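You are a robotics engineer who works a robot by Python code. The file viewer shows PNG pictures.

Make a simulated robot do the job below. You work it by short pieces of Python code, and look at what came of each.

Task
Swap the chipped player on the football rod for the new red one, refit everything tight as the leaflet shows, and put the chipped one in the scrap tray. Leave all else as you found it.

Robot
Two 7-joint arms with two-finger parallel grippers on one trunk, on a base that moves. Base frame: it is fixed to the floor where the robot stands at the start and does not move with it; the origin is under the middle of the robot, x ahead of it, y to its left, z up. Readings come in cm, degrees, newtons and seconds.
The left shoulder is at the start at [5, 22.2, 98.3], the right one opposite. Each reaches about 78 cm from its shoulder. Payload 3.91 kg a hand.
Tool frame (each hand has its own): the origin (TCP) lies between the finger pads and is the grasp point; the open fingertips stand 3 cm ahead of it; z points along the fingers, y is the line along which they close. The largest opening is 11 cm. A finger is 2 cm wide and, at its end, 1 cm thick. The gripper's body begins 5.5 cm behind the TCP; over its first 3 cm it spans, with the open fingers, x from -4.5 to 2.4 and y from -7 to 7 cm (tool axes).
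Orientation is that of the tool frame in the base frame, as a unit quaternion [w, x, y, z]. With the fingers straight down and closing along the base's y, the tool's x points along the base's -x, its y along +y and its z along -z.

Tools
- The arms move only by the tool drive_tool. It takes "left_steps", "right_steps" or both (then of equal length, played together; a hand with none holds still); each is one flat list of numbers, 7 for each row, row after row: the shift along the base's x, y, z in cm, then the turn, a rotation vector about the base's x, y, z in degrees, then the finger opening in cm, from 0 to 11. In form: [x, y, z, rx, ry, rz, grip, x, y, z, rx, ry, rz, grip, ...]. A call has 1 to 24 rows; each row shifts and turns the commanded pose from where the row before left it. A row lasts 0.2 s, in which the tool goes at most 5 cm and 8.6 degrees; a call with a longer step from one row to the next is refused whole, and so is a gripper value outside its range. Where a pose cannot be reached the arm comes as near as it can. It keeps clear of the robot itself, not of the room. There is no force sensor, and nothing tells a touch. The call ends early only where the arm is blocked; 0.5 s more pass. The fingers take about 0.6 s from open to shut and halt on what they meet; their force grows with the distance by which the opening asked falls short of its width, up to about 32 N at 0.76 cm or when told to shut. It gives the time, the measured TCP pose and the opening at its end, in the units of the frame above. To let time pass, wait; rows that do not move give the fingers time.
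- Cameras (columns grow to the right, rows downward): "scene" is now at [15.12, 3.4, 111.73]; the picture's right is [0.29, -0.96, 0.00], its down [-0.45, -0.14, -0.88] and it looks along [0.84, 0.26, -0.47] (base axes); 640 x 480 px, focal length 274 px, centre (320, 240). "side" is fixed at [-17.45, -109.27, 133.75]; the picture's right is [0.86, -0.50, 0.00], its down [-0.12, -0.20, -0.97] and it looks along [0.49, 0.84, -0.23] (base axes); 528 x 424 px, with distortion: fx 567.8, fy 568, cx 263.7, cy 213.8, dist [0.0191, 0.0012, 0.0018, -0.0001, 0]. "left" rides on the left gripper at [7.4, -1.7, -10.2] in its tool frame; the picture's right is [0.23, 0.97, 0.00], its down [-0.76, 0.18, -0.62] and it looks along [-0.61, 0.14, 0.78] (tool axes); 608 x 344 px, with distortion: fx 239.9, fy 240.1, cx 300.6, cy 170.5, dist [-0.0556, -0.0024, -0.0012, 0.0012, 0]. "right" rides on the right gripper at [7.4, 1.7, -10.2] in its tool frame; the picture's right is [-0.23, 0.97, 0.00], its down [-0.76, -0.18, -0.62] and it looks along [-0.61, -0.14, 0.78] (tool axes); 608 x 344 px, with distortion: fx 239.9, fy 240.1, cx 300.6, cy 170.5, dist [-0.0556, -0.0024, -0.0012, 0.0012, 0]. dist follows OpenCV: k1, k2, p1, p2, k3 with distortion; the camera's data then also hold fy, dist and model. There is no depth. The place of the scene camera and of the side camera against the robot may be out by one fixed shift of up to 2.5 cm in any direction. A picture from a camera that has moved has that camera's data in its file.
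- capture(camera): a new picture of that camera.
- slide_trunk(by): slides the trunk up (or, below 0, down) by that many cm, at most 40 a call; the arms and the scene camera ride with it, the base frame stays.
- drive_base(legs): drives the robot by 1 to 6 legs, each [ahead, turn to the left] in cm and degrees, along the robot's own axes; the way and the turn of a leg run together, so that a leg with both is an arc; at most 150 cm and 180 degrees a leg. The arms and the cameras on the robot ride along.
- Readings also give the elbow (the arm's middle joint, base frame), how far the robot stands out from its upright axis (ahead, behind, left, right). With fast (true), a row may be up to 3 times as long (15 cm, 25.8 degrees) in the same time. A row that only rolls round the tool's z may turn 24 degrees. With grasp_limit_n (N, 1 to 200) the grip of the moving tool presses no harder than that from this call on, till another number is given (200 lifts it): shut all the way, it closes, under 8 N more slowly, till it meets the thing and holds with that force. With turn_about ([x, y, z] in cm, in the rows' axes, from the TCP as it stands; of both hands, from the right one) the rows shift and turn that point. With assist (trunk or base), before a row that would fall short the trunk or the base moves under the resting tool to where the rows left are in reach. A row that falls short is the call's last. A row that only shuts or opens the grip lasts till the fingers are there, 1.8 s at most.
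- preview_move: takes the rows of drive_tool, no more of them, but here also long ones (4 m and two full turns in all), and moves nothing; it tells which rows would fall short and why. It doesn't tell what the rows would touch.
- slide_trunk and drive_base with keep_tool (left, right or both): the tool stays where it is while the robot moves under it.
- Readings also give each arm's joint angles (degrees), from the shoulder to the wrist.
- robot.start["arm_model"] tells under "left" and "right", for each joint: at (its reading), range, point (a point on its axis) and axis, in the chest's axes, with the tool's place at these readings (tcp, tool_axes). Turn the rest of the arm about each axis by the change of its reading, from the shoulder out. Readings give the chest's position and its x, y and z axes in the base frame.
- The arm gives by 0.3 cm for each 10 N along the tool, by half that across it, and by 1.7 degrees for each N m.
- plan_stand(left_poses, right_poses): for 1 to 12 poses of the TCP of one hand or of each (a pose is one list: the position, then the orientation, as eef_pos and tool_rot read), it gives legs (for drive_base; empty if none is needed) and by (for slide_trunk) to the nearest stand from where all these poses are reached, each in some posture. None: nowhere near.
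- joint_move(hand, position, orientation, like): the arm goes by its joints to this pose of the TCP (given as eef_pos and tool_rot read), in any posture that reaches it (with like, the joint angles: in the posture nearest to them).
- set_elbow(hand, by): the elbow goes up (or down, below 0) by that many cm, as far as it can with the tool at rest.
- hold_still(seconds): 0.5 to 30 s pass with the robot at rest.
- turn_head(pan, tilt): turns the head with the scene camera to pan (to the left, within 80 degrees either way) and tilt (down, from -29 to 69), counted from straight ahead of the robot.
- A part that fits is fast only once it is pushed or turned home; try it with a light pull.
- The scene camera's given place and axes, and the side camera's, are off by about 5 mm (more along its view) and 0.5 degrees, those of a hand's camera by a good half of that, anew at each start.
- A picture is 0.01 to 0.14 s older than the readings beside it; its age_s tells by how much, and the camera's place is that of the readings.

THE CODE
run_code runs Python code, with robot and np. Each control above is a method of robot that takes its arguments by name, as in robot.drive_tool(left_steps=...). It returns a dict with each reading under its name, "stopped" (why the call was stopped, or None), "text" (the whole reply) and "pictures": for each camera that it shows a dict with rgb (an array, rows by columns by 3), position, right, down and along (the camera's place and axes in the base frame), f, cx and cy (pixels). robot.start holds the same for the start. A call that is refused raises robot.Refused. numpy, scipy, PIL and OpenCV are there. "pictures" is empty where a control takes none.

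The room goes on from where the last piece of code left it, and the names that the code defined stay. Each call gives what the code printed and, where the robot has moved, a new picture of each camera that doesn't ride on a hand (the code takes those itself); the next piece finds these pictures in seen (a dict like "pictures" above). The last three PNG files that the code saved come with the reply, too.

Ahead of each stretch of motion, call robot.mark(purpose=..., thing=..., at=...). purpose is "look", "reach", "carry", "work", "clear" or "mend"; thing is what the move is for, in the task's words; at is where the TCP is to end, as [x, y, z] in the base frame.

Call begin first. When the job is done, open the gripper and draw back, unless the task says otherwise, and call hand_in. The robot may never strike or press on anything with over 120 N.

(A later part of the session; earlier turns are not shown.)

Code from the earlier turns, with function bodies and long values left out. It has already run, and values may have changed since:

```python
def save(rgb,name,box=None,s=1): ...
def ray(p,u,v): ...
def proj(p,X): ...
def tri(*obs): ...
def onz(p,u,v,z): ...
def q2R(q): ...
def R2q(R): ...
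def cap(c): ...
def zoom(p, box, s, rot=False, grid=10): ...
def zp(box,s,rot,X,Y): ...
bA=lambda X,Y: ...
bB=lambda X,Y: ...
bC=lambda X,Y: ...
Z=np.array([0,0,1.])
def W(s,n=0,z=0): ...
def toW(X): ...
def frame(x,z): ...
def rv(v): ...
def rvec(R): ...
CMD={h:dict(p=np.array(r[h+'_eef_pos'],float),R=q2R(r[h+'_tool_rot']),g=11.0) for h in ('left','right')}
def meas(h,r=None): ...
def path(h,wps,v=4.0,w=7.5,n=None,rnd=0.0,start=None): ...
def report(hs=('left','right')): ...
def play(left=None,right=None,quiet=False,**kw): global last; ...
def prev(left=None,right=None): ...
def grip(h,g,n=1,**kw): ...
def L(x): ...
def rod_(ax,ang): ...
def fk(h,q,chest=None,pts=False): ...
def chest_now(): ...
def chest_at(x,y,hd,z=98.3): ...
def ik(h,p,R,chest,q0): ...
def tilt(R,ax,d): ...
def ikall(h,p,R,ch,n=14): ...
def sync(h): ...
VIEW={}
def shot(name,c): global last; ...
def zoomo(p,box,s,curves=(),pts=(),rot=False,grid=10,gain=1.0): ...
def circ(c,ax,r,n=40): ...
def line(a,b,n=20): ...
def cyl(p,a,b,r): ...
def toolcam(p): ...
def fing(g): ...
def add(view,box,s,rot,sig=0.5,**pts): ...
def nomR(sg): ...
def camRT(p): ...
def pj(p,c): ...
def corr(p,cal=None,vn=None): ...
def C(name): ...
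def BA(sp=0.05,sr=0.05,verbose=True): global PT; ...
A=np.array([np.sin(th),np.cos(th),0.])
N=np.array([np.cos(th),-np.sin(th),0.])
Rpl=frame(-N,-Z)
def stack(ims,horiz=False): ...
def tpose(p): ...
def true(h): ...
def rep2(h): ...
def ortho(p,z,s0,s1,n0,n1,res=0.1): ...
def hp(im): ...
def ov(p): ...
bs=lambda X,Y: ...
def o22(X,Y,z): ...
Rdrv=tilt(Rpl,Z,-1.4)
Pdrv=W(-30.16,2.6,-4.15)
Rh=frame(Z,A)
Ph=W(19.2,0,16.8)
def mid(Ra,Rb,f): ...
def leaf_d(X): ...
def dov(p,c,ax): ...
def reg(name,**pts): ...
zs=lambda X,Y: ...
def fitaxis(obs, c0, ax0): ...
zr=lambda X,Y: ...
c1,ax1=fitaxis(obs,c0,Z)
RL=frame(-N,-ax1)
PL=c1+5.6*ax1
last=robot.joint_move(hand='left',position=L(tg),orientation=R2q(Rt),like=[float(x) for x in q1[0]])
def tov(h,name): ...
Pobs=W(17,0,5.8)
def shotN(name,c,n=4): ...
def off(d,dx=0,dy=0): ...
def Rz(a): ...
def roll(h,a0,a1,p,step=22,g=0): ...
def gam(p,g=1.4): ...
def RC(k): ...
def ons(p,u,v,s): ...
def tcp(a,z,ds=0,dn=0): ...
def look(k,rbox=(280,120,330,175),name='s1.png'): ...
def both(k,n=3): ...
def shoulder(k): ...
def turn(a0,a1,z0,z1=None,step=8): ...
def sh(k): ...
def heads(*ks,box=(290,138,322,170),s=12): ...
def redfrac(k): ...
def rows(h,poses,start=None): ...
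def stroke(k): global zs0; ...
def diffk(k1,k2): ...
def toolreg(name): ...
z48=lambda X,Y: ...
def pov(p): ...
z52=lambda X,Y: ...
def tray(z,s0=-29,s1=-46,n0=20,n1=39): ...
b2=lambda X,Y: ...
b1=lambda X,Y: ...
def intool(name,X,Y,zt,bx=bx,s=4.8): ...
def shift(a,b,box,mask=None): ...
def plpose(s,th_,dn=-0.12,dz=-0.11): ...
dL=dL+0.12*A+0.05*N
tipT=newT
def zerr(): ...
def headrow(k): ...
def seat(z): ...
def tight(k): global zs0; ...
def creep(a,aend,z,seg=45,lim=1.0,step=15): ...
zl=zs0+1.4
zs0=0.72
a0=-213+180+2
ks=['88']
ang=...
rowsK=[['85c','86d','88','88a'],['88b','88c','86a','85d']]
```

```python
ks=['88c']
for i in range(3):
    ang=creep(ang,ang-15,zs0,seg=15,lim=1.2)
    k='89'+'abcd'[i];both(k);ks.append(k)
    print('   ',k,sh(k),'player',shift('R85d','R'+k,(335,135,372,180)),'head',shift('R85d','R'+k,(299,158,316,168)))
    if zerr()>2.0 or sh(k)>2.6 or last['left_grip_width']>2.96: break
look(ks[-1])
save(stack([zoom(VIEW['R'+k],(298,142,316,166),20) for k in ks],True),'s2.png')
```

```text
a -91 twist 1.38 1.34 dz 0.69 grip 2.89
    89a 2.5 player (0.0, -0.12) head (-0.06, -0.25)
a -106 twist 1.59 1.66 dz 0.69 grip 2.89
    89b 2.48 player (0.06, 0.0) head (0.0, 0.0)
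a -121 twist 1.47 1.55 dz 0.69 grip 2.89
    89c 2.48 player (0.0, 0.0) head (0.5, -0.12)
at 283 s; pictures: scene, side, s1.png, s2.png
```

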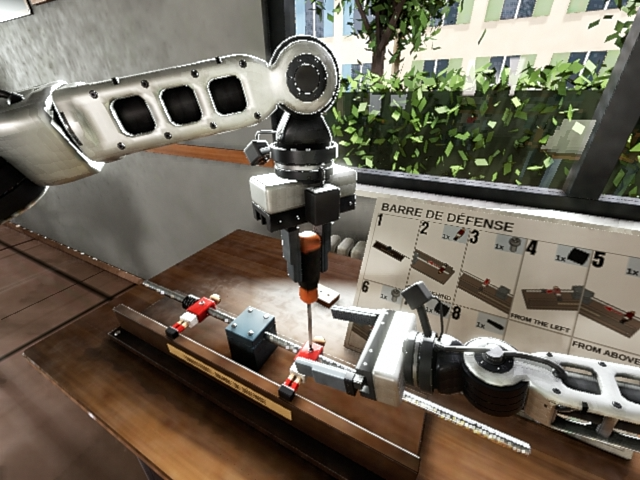

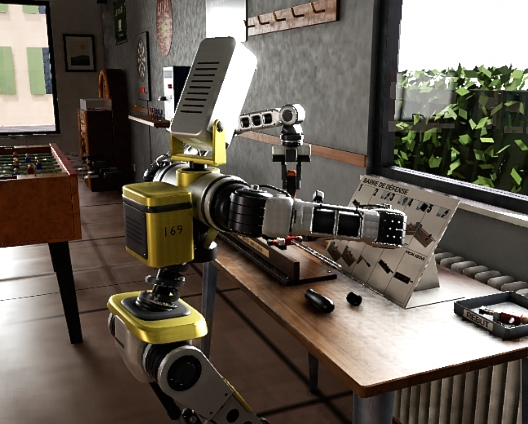

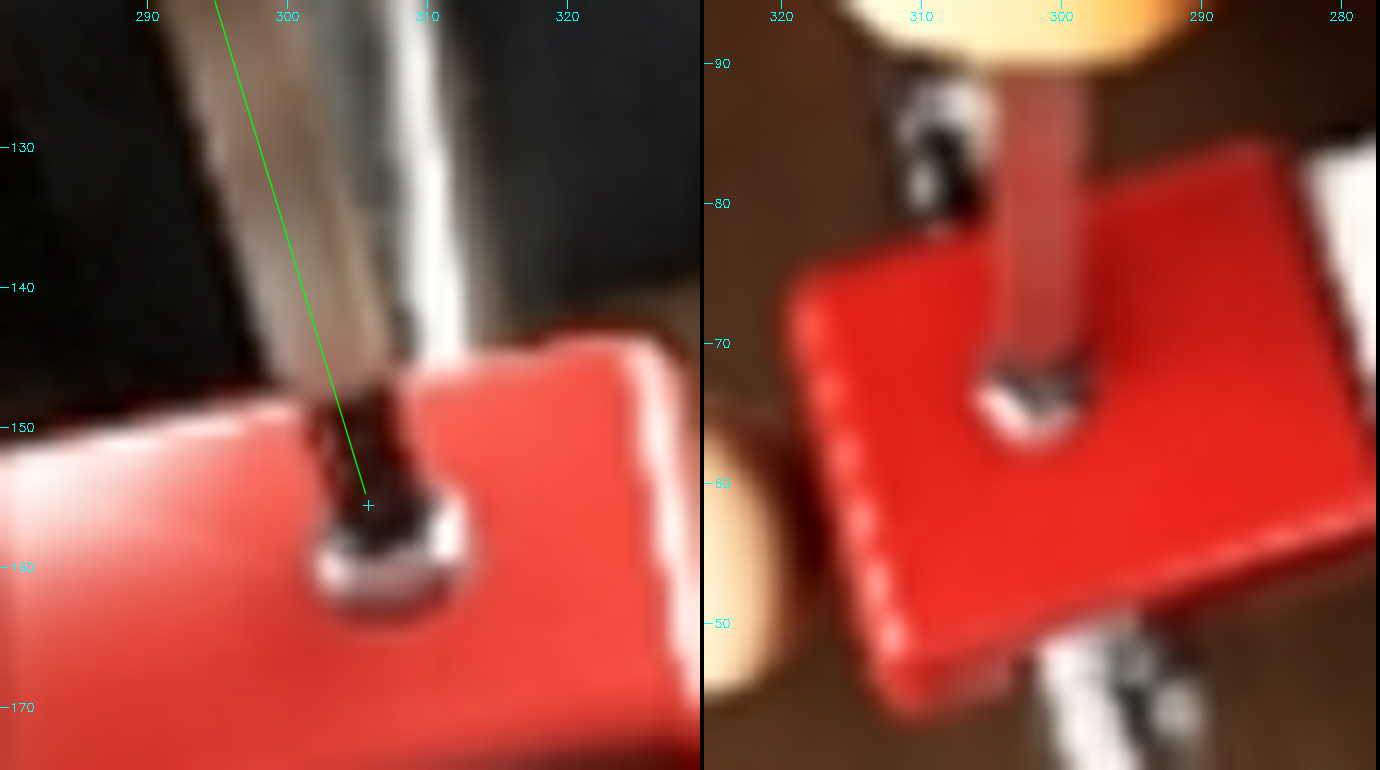

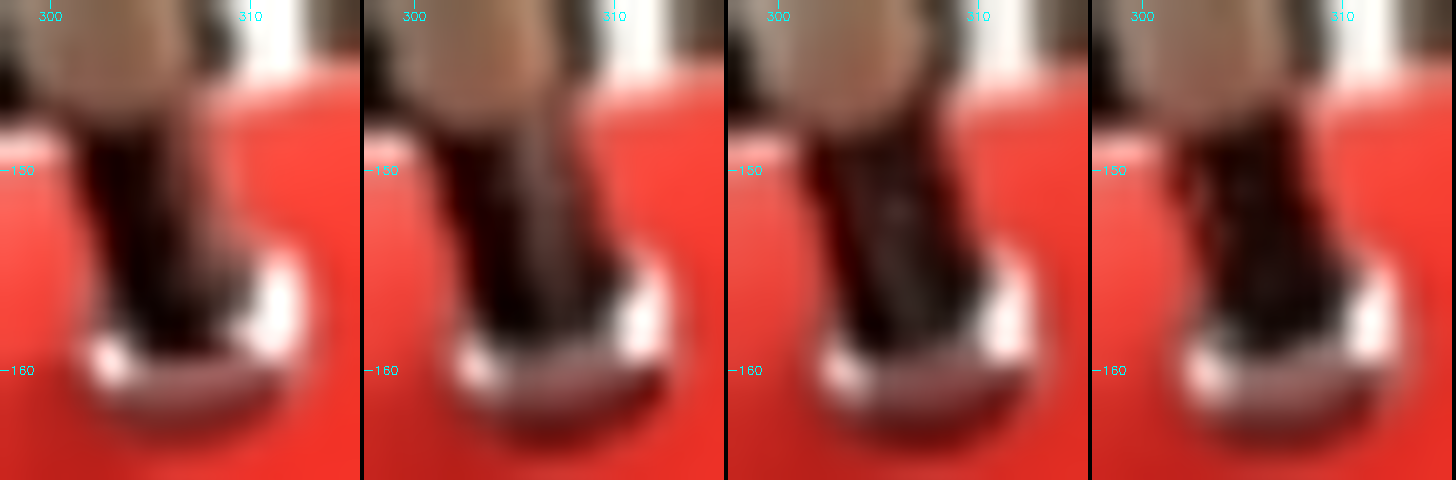

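```python
save(stack([zoom(VIEW['S2'],(330,170,640,400),4)],True),'s1.png')
save(stack([zoom(VIEW['R3'],(0,0,608,344),2,True),zoom(VIEW['R2'],(0,0,608,344),2,True)],False),'s2.png')
save(zoom(VIEW['S1'],(300,120,640,400),4),'s3.png')
```

```text
at 283 s; pictures: s1.png, s2.png, s3.png
```

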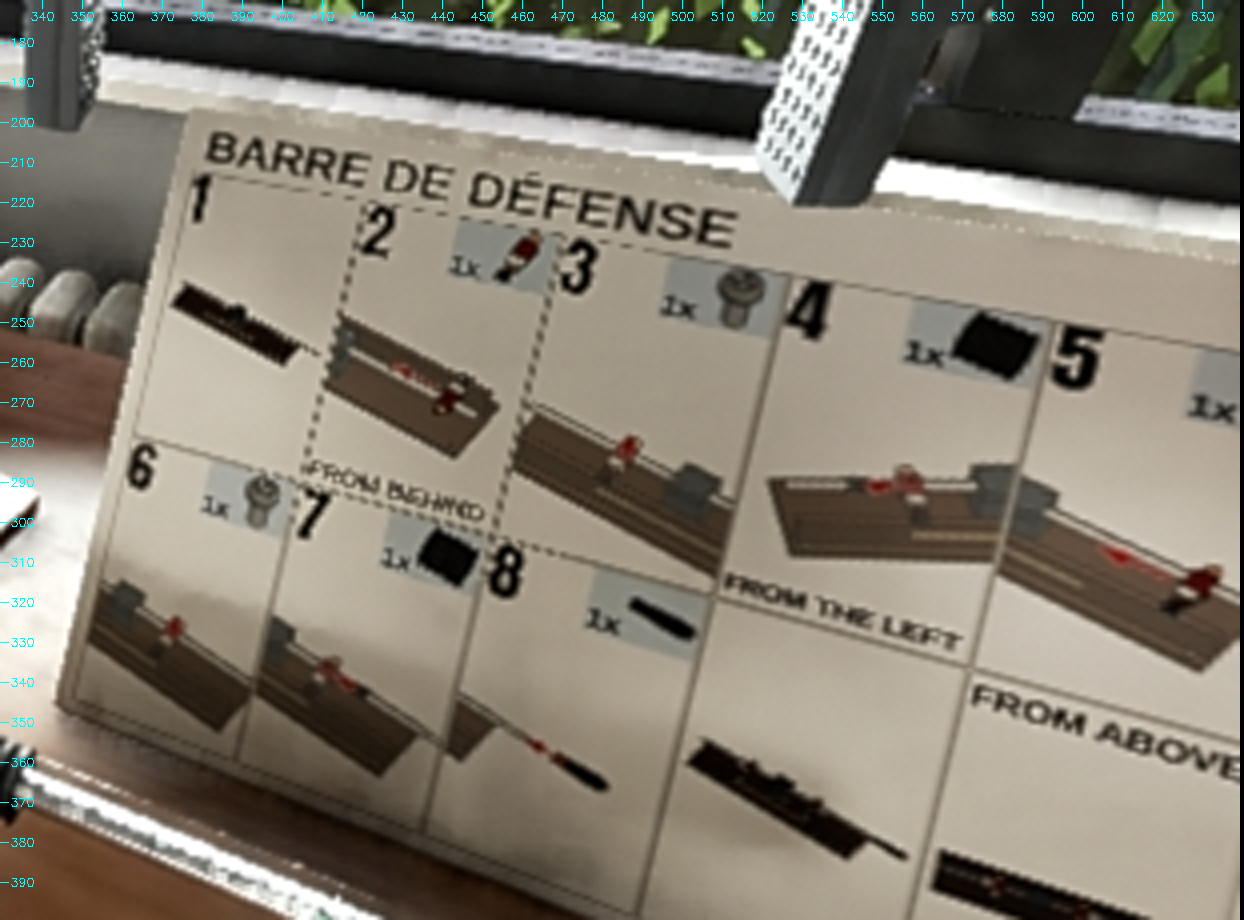

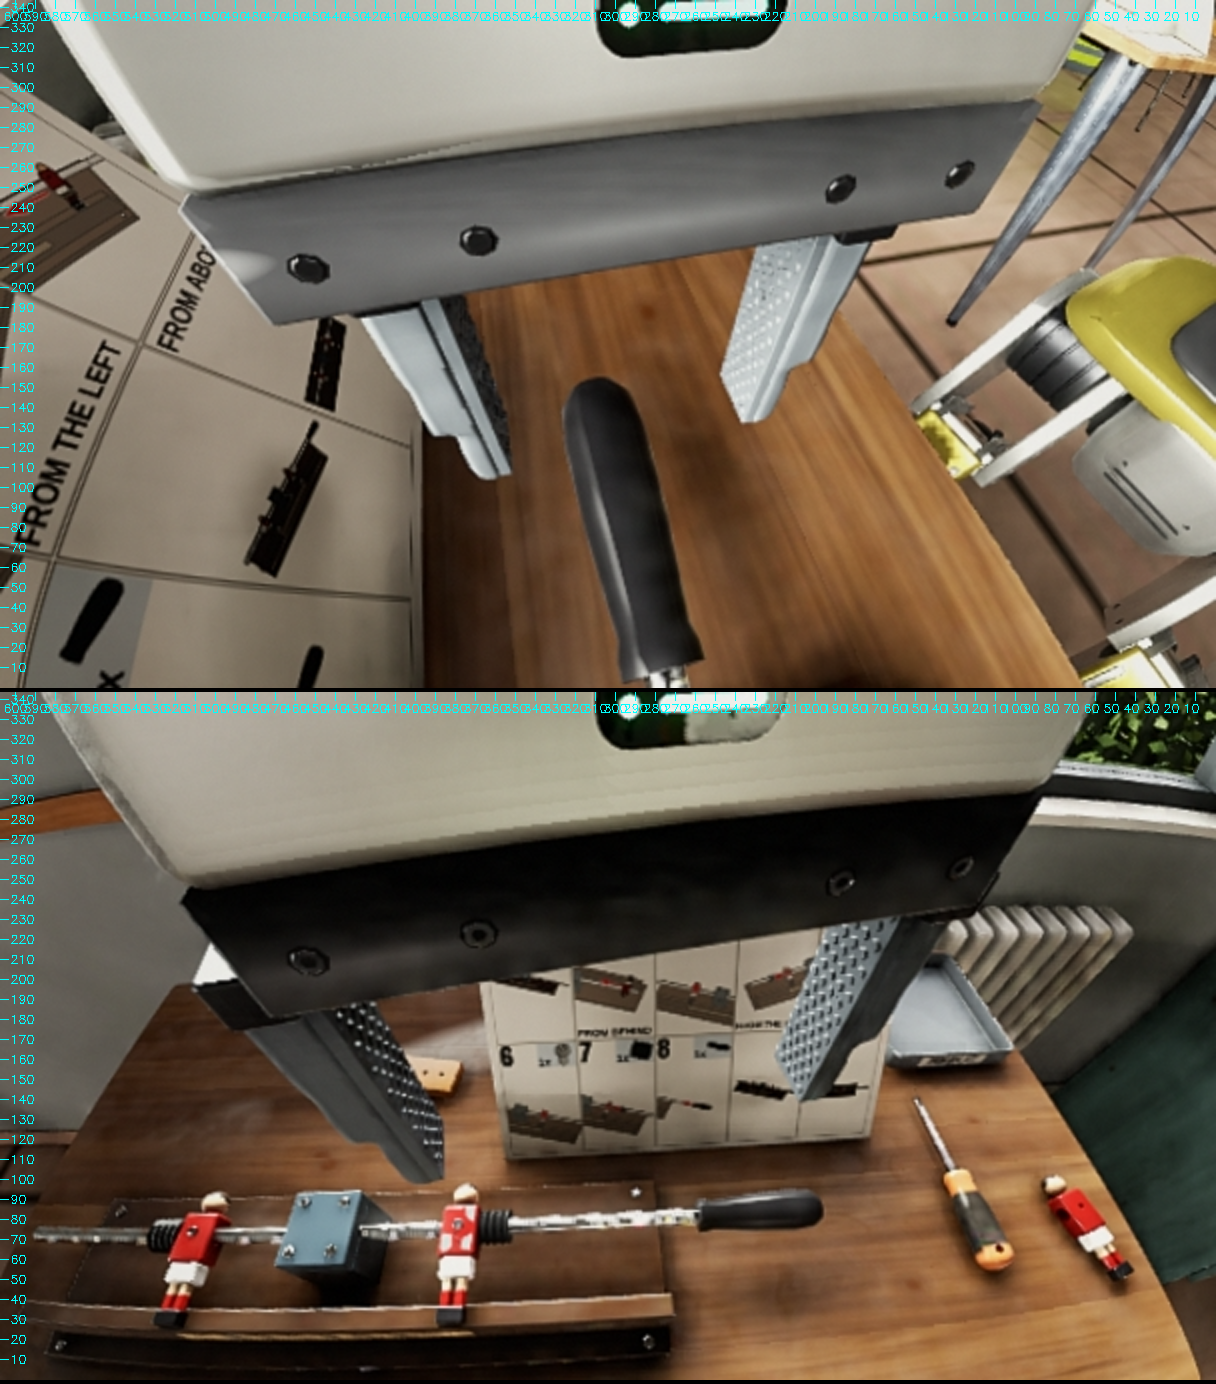

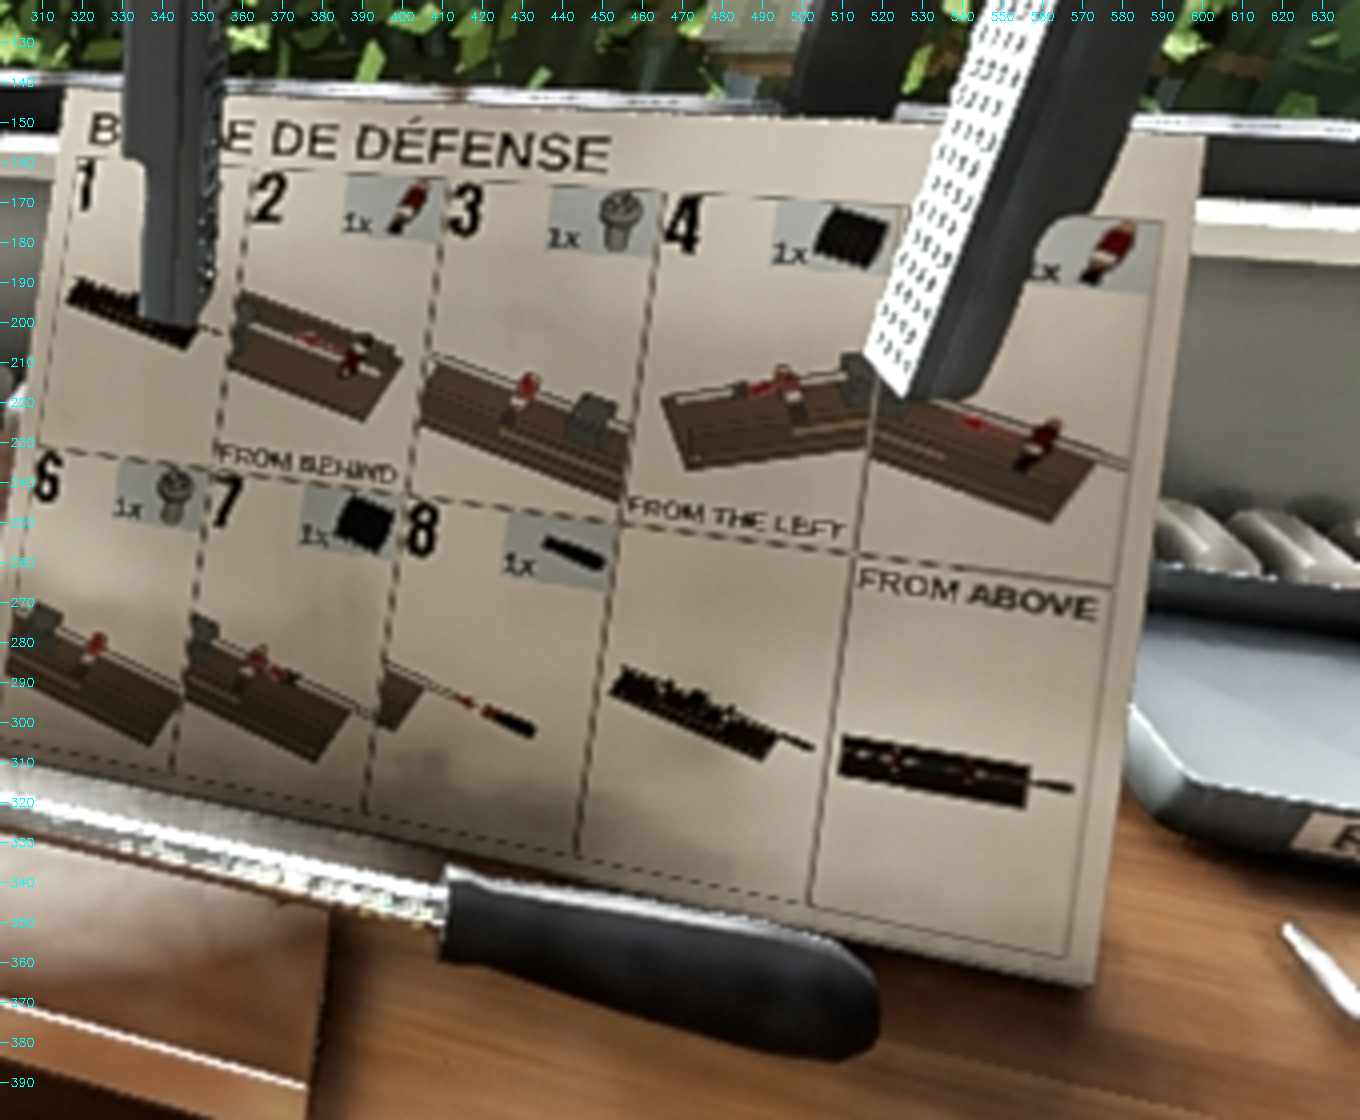

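```python
ks=['89c']
for i in range(2):
    ang=creep(ang,ang-15,zs0,seg=15,lim=1.2)
    k='90'+'abcd'[i];both(k);ks.append(k)
    print('   ',k,sh(k),'player',shift('R85d','R'+k,(335,135,372,180)),'head',shift('R85d','R'+k,(299,158,316,168)))
    if zerr()>2.1 or sh(k)>2.6 or last['left_grip_width']>2.96: break
look(ks[-1])
save(stack([zoom(VIEW['R'+k],(298,142,316,166),20) for k in ks+['85d']],True),'s2.png')
```

```text
a -136 twist 1.77 1.82 dz 0.69 grip 2.89
    90a 2.54 player (-0.12, -0.25) head (0.12, -0.19)
a -151 twist 3.16 3.01 dz 0.48 grip 3.21
    90b 2.48 player (-0.06, 0.06) head (0.5, -0.44)
at 285 s; pictures: scene, side, s1.png, s2.png
```

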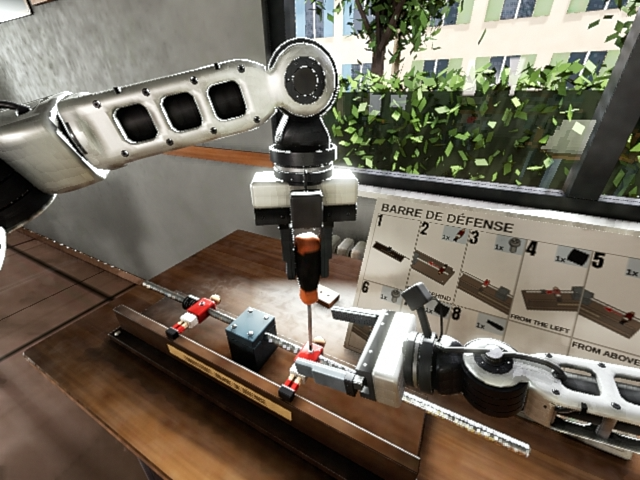

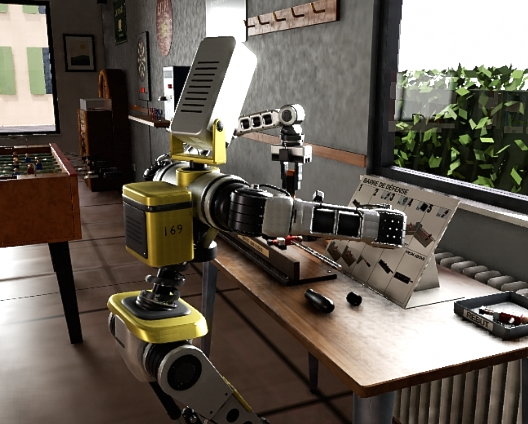

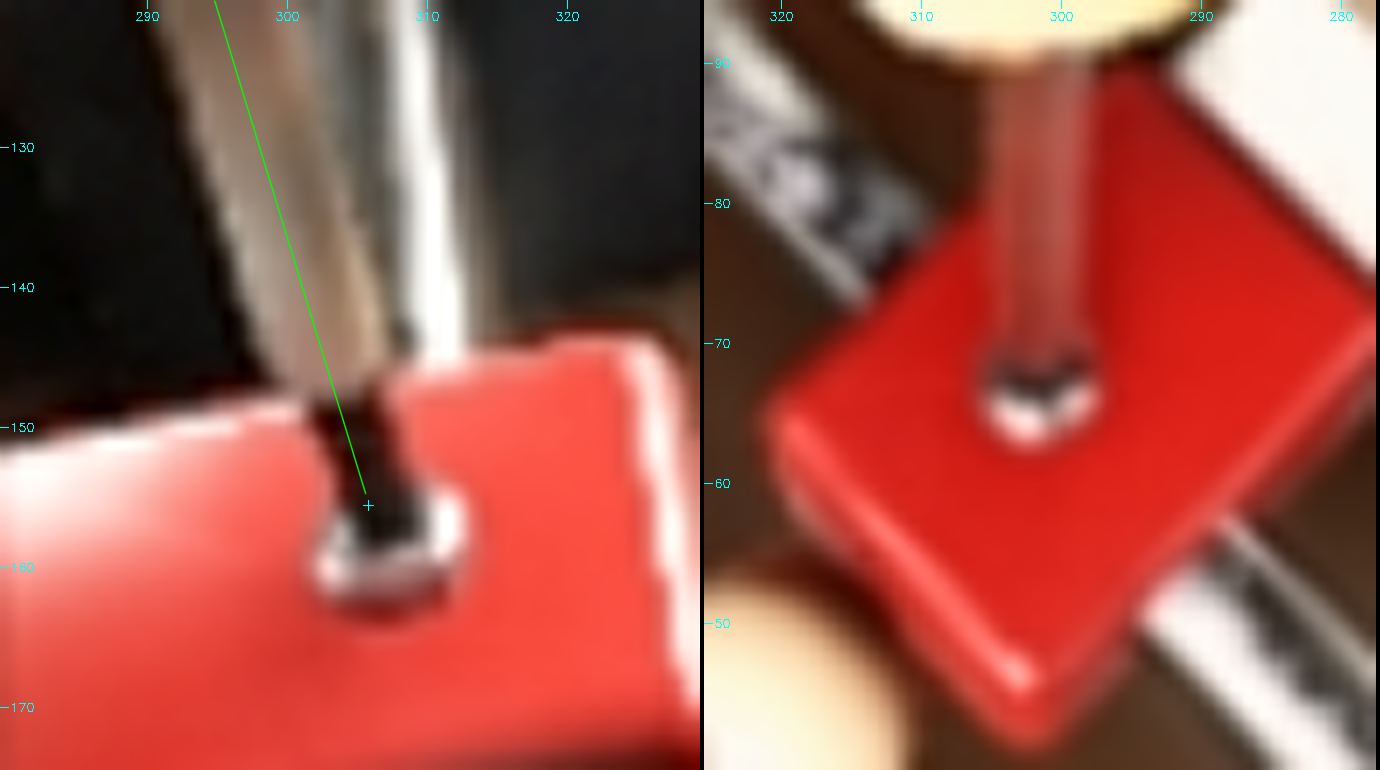

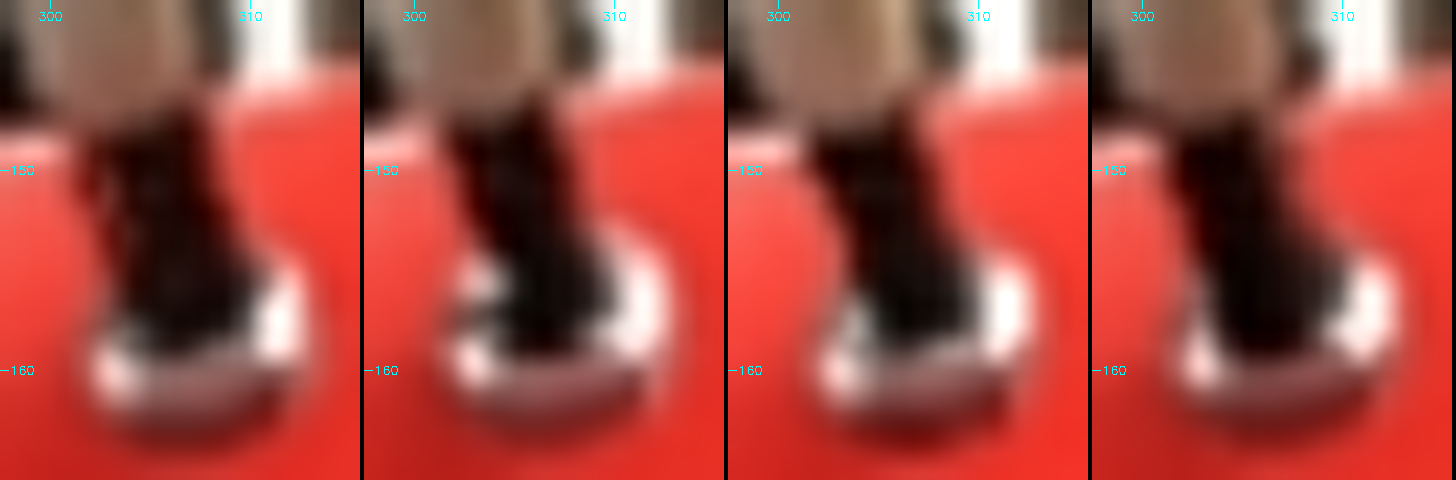

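```python
robot.mark(purpose='clear',thing='screwdriver out of the tight screw',at=L(tcp(-139,2.5)))
play(left=[(tcp(-145,zs0+0.05),Rz(-145),0),(tcp(-139.5,zs0+0.35),Rz(-139.5),0),(tcp(-139,zs0+0.9),Rz(-139),0),(tcp(-139,zs0+1.5),Rz(-139),0),(tcp(-139,2.6),Rz(-139),0)]);ang=-139
both('91');look('91')
print('player',shift('R87','R91',(335,135,372,180)),'head',shift('R87','R91',(298,152,316,168)))
print('driver in hand vs 85d',shift('L85d','L91',(275,85,330,125)),shift('L85d','L91',(270,140,340,220)))
save(stack([zoom(VIEW['L'+k],(250,45,352,260),4,True) for k in ['77','85d','91']],True),'s2.png')
print(toW(PL),dL,toW(PL+dL),toW(Ph),toW(Pobs),toW(c1),ax1,rvec(RL@Rpl.T),toW(CMD['left']['p']))
```

```text
t 285.8
left pos [ 73.86  32.35 107.73] rod [20.95 -0.09 20.33] err(s,n,z) [-0.1   0.03  0.03] rot err [0.   0.   0.17] grip 3.18 q [117.1, 36.2, -91.1, 95.0, 113.4, -102.7, -87.7] elb [57.33, 54.96, 119.35]
player (-0.12, 0.12) head (-0.06, -0.06)
driver in hand vs 85d (-0.81, 0.0) (-0.06, 1.88)
[ 2.072e+01 -1.000e-02  2.239e+01] [-0.06013673  0.34926147  0.        ] [21.06 -0.11 22.39] [19.2  0.  16.8] [17.  -0.   5.8] [21.06 -0.08 16.8 ] [ 0.005381   -0.06053892  0.99815133] [3.47082012 0.30786182 0.02102719] [21.05 -0.12 20.3 ]
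at 286 s; pictures: scene, side, s1.png, s2.png
```

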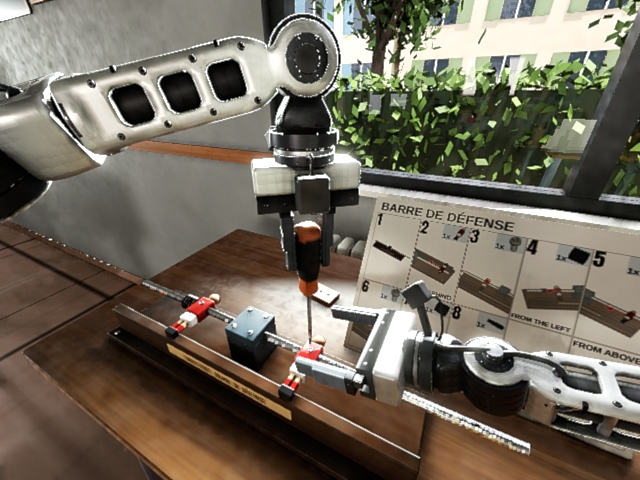

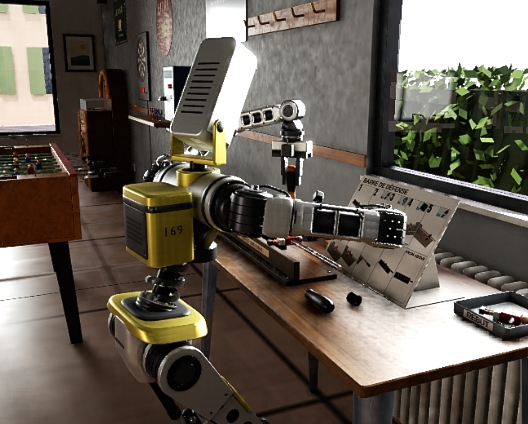

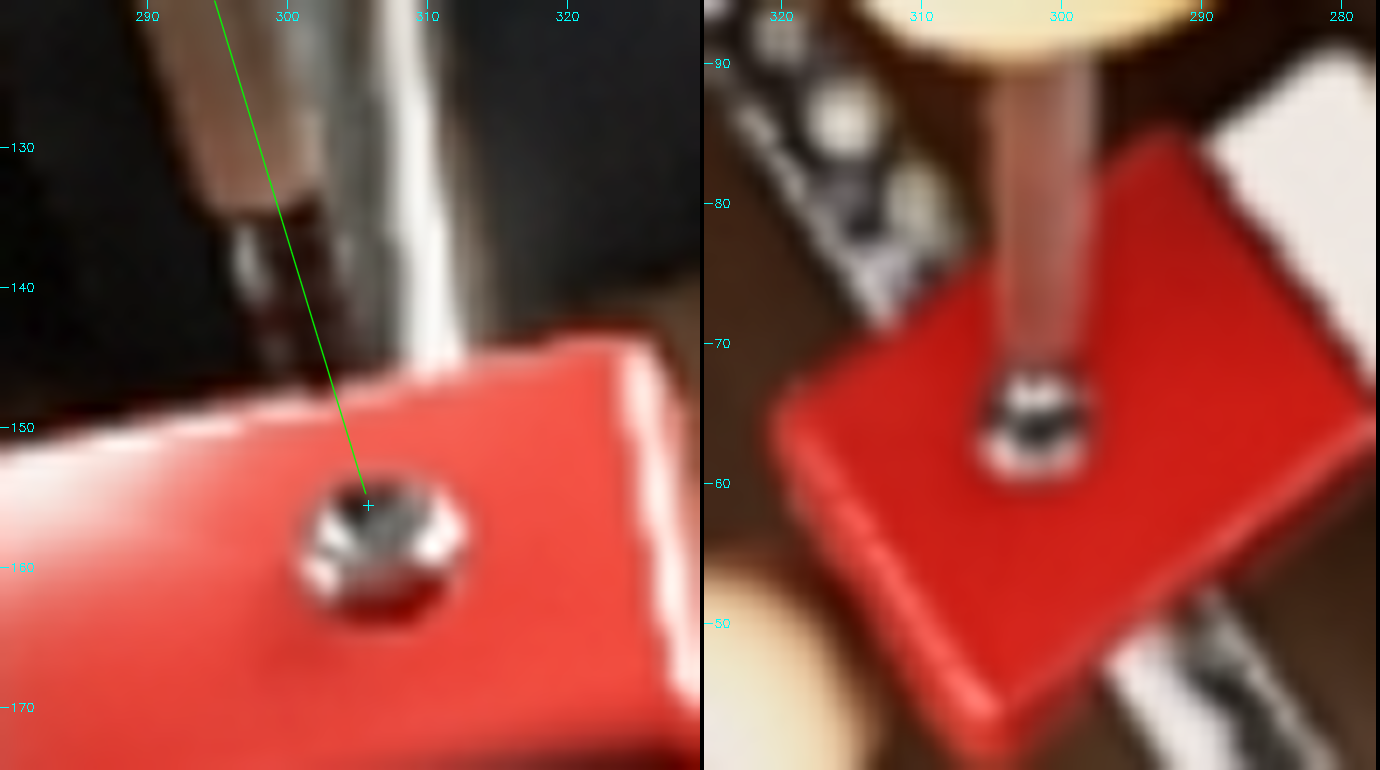

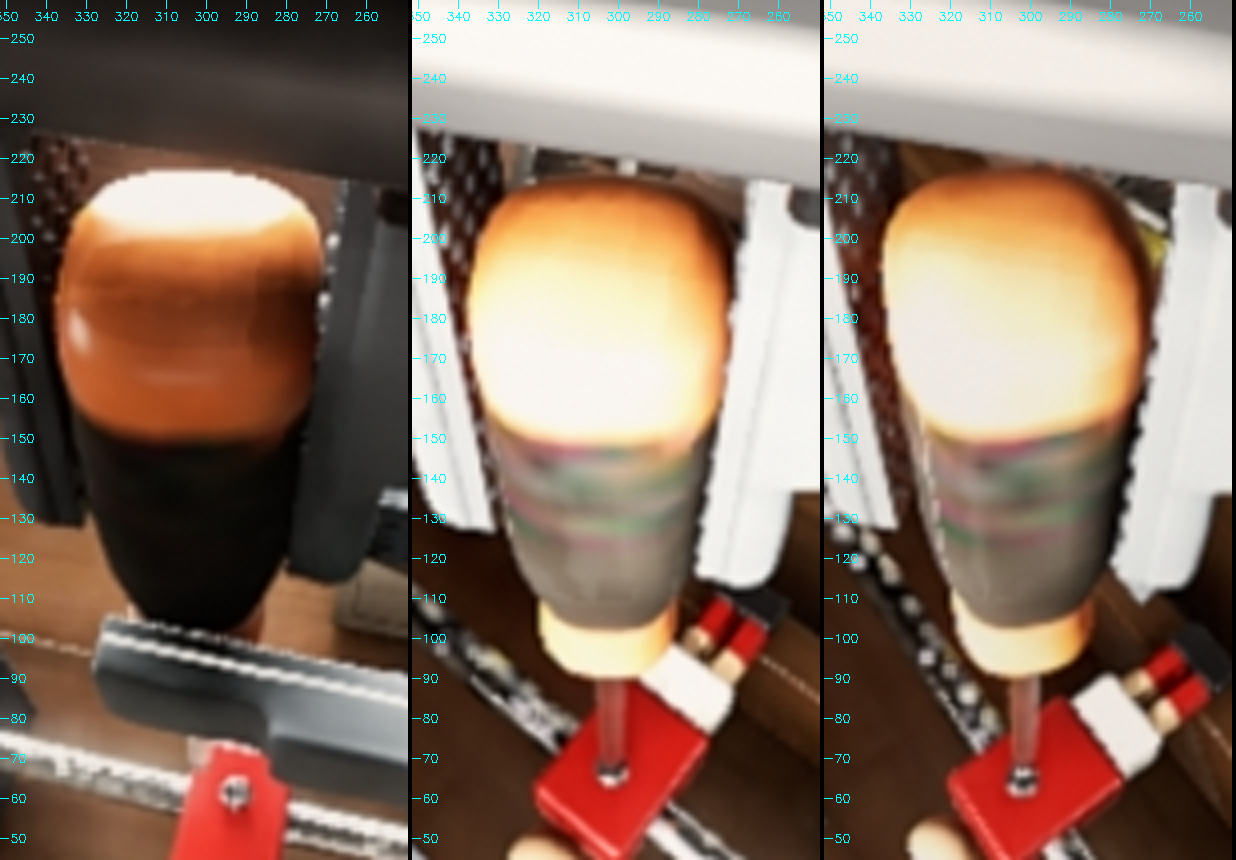

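```python
print(tipT)
RL2=rv(ax1*(-10.5))@RL
PL2=PL+dL
robot.mark(purpose='carry',thing='screwdriver back to its place (hand-over to the right hand)',at=L(PL2))
p0=CMD['left']['p'].copy();p1=p0+1.0*Z
tl=[(p1,Rz(-139),0)]+roll('left',-139,-10.5,p1)
tl+=path('left',[(PL2,RL2,0)],start=dict(p=p1,R=Rz(-10.5),g=0),n=2)
tr=[(CMD['right']['p'],CMD['right']['R'],CMD['right']['g'])]*3+path('right',[(W(16,0,15.5),Rh,7),(Ph,Rh,4.6)],v=2.2,rnd=1.5)
print(len(tl),len(tr))
prev(left=tl+[tl[-1]]*(len(tr)-len(tl)),right=tr)
```

```text
[ 0.02  0.   17.7 ]
10 12
every row is in reach
at 286 s; pictures: scene, side
```

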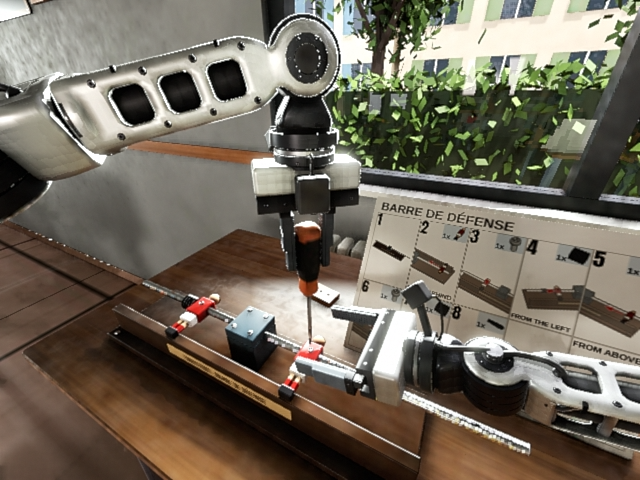

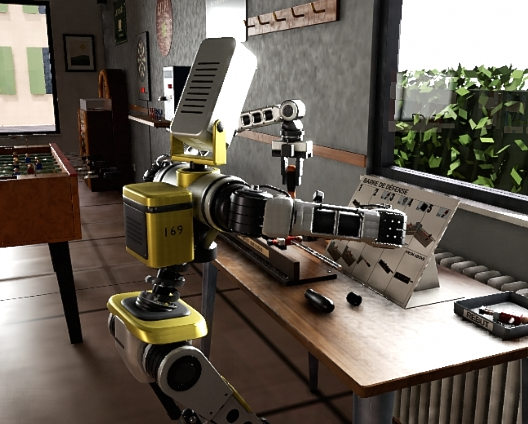

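```python
play(left=tl,right=tr)
both('92')
save(stack([zoom(VIEW['R'+k],(230,0,400,230),3,True) for k in ['77','92']],True),'s1.png')
save(stack([zoom(VIEW['L'+k],(230,30,380,230),3,True) for k in ['77','92']],True),'s2.png')
```

```text
t 288.9
left pos [ 73.97  32.37 109.75] rod [2.098e+01 2.000e-02 2.235e+01] err(s,n,z) [-0.08  0.13 -0.04] rot err [-0.07 -0.01  0.08] grip 3.18 q [131.8, 31.7, -108.8, 91.8, 123.1, -97.1, 34.9] elb [55.37, 52.92, 125.38]
right pos [ 73.67  30.5  104.22] rod [19.09 -0.06 16.82] err(s,n,z) [-0.11 -0.06  0.02] rot err [-0.11  0.12 -0.26] grip 4.57 q [82.2, 27.1, -88.8, 107.5, -19.0, -0.5, -78.3] elb [66.52, -16.85, 104.5]
at 289 s; pictures: scene, side, s1.png, s2.png
```

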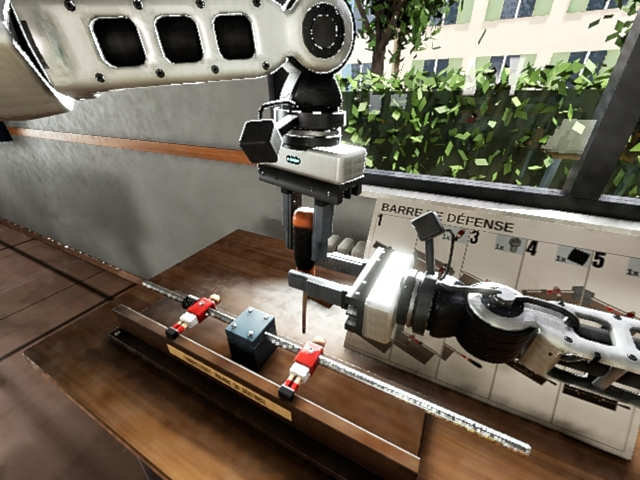

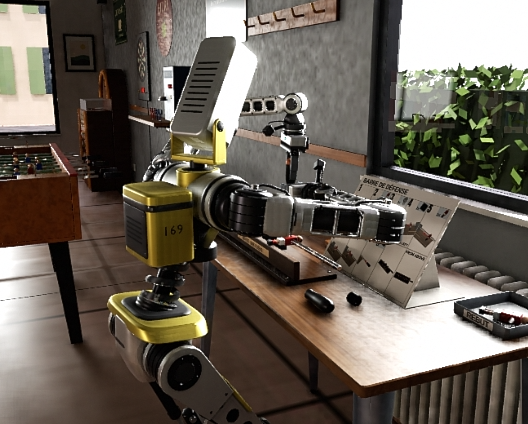

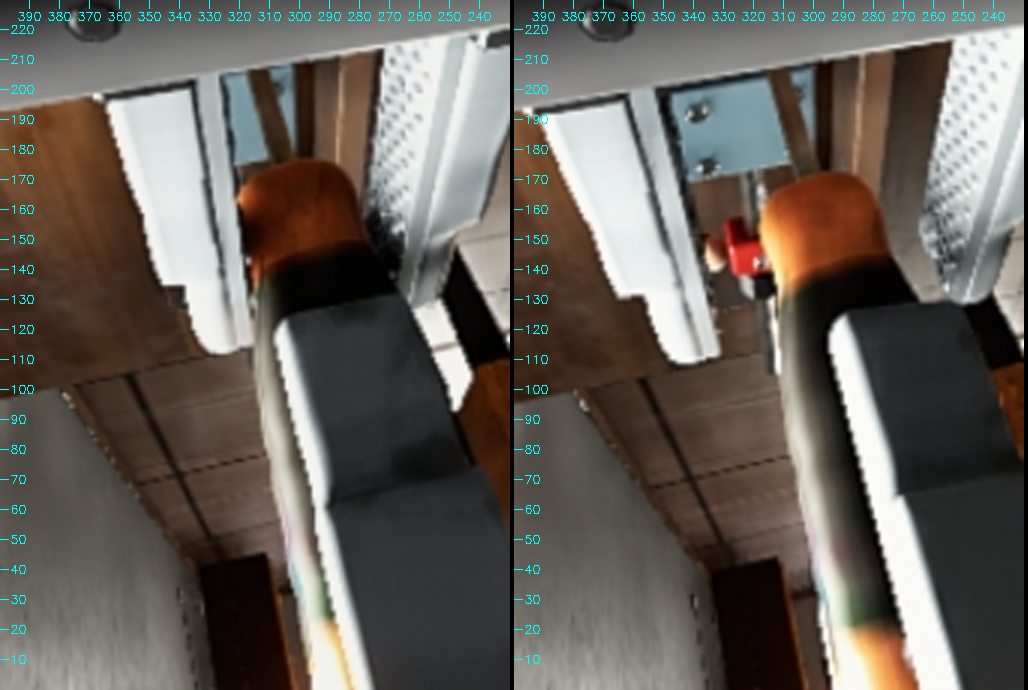

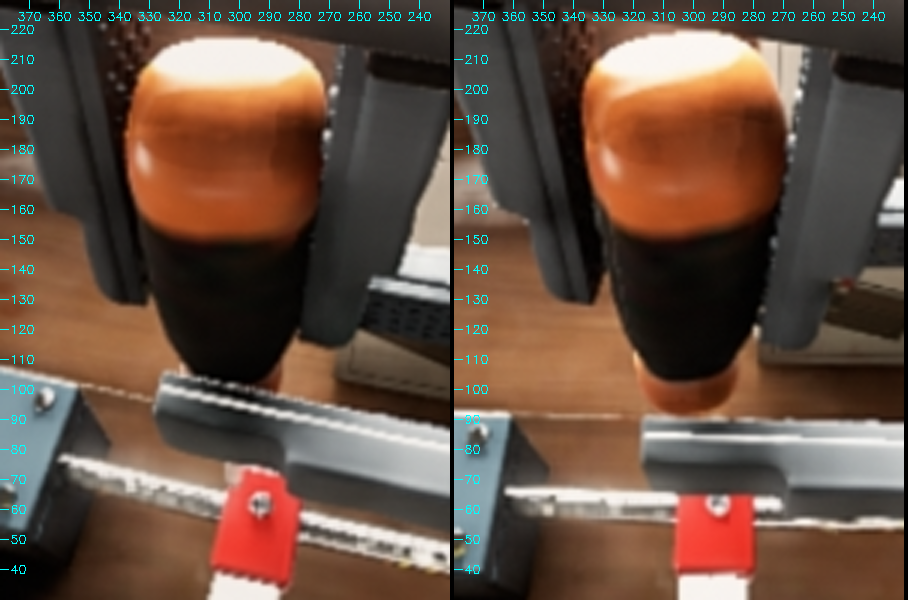

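```python
Ph2=Ph-0.17*N+0.12*A+0.1*Z
play(right=[(Ph2,Rh,4.6)],quiet=True)
grip('right',0)
print(last['right_grip_width'])
if 2.0<last['right_grip_width']<3.3:
    robot.mark(purpose='clear',thing='left hand off the screwdriver',at=L(c1+12.7*ax1))
    grip('left',5)
both('93')
save(stack([zoom(VIEW['R'+k],(230,0,400,230),3,True) for k in ['27','77','93']],True),'s1.png')
```

```text
t 290.0
right pos [ 73.62  30.49 104.27] rod [19.07 -0.11 16.87] err(s,n,z) [-0.25  0.06 -0.03] rot err [-0.16  0.18 -0.09] grip 2.69 q [82.5, 26.9, -89.1, 107.7, -18.8, -0.9, -78.1] elb [66.23, -16.8, 104.64]
2.69
t 290.9
left pos [ 74.07  32.44 109.78] rod [21.06  0.11 22.38] err(s,n,z) [ 0.    0.22 -0.01] rot err [-0.07 -0.01  0.08] grip 4.95 q [131.9, 31.6, -108.7, 91.6, 123.2, -97.2, 34.9] elb [55.37, 52.92, 125.38]
at 291 s; pictures: scene, side, s1.png
```

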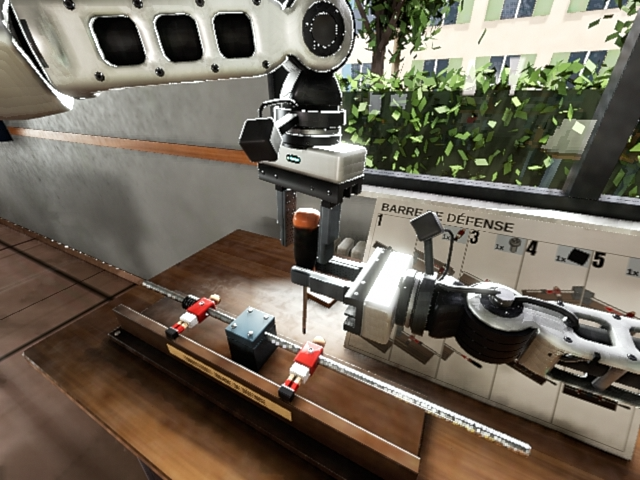

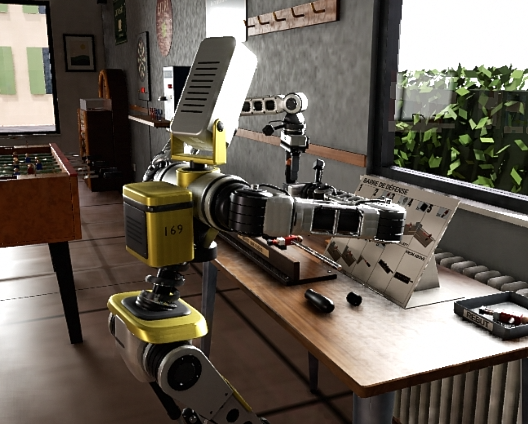

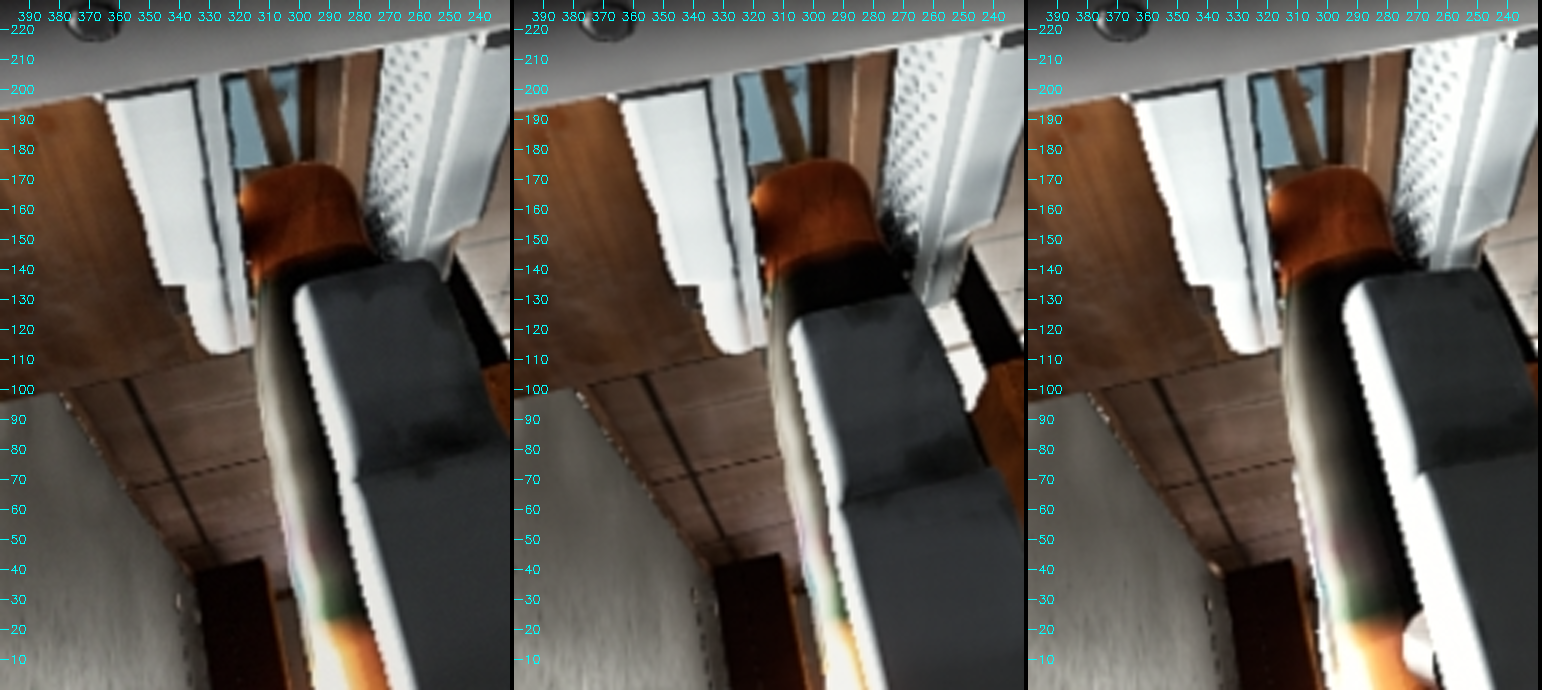

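```python
up=c1+12.7*ax1
tl=path('left',[(up,RL2,5),(up+1.0*Z+4*A,RL2,5),(W(43,-5,21),Rpl,5)],v=3.2,rnd=1.2)
tr=[(CMD['right']['p'],CMD['right']['R'],0)]*4+path('right',[(W(5,-2,17.5),mid(Rdrv,Rh,0.88),0),(W(-17,-3,14),mid(Rdrv,Rh,0.45),0),(W(-30,1,4),Rdrv,0),(Pdrv+1.2*Z,Rdrv,0)],v=4,rnd=3)
print(len(tl),len(tr));print([toW(t[0]).round(1).tolist() for t in tl]);print([toW(t[0]).round(1).tolist() for t in tr[:9]])
n=min(24,len(tr));prev(left=(tl+[tl[-1]]*30)[:n],right=tr[:n])
```

```text
13 26
[[21.0, -0.1, 23.4], [20.7, -0.0, 25.6], [20.4, 0.0, 28.5], [22.2, 0.1, 30.0], [25.0, -0.1, 30.1], [27.5, -0.8, 28.8], [30.0, -1.5, 27.6], [32.6, -2.2, 26.3], [35.1, -2.9, 25.0], [37.7, -3.6, 23.7], [40.2, -4.2, 22.4], [42.1, -4.8, 21.4], [43.0, -5.0, 21.0]]
[[19.3, -0.2, 16.9], [19.3, -0.2, 16.9], [19.3, -0.2, 16.9], [19.3, -0.2, 16.9], [18.0, -0.3, 17.0], [15.1, -0.7, 17.1], [11.3, -1.2, 17.2], [7.5, -1.7, 17.4], [4.0, -2.0, 17.3]]
every row is in reach
at 291 s; pictures: scene, side
```

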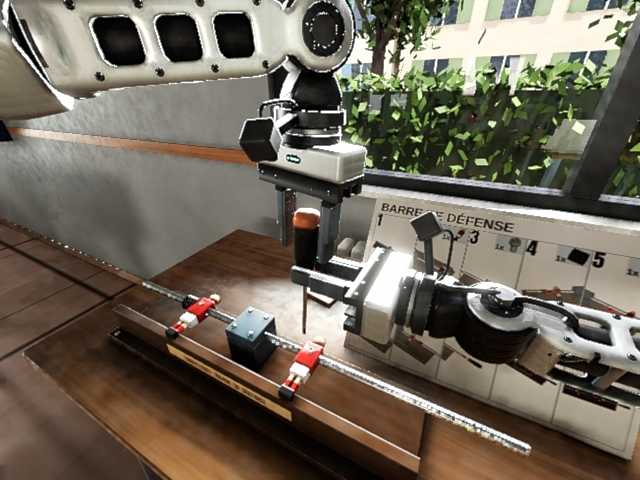

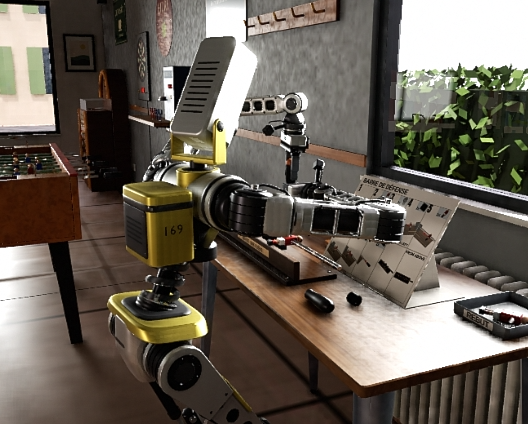

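```python
robot.mark(purpose='carry',thing='screwdriver back to its place on the table',at=L(Pdrv))
play(left=tl,right=tr)
shotN('R94','right',3);shotN('D94','side',3)
save(stack([zoom(VIEW['R'+k],(180,0,440,230),2,True) for k in ['23','24','94']],True),'s1.png')
save(zoom(VIEW['D94'],(280,240,528,380),5),'s2.png')
```

```text
t 297.2
left pos [ 71.57  54.9  108.37] rod [43.09 -4.96 20.97] err(s,n,z) [ 0.09  0.04 -0.03] rot err [ 0.11 -0.01  0.08] grip 4.95 q [133.2, 63.9, -112.3, 92.5, 108.9, -106.2, 17.6] elb [45.47, 64.05, 118.55]
right pos [ 70.51 -18.78  84.4 ] rod [-30.23   2.48  -3.  ] err(s,n,z) [-0.07 -0.12 -0.05] rot err [ 0.44 -0.26  0.11] grip 2.69 q [90.5, 80.2, -102.0, 115.2, -94.8, 79.2, -133.2] elb [47.11, -35.12, 108.91]
at 297 s; pictures: scene, side, s1.png, s2.png
```

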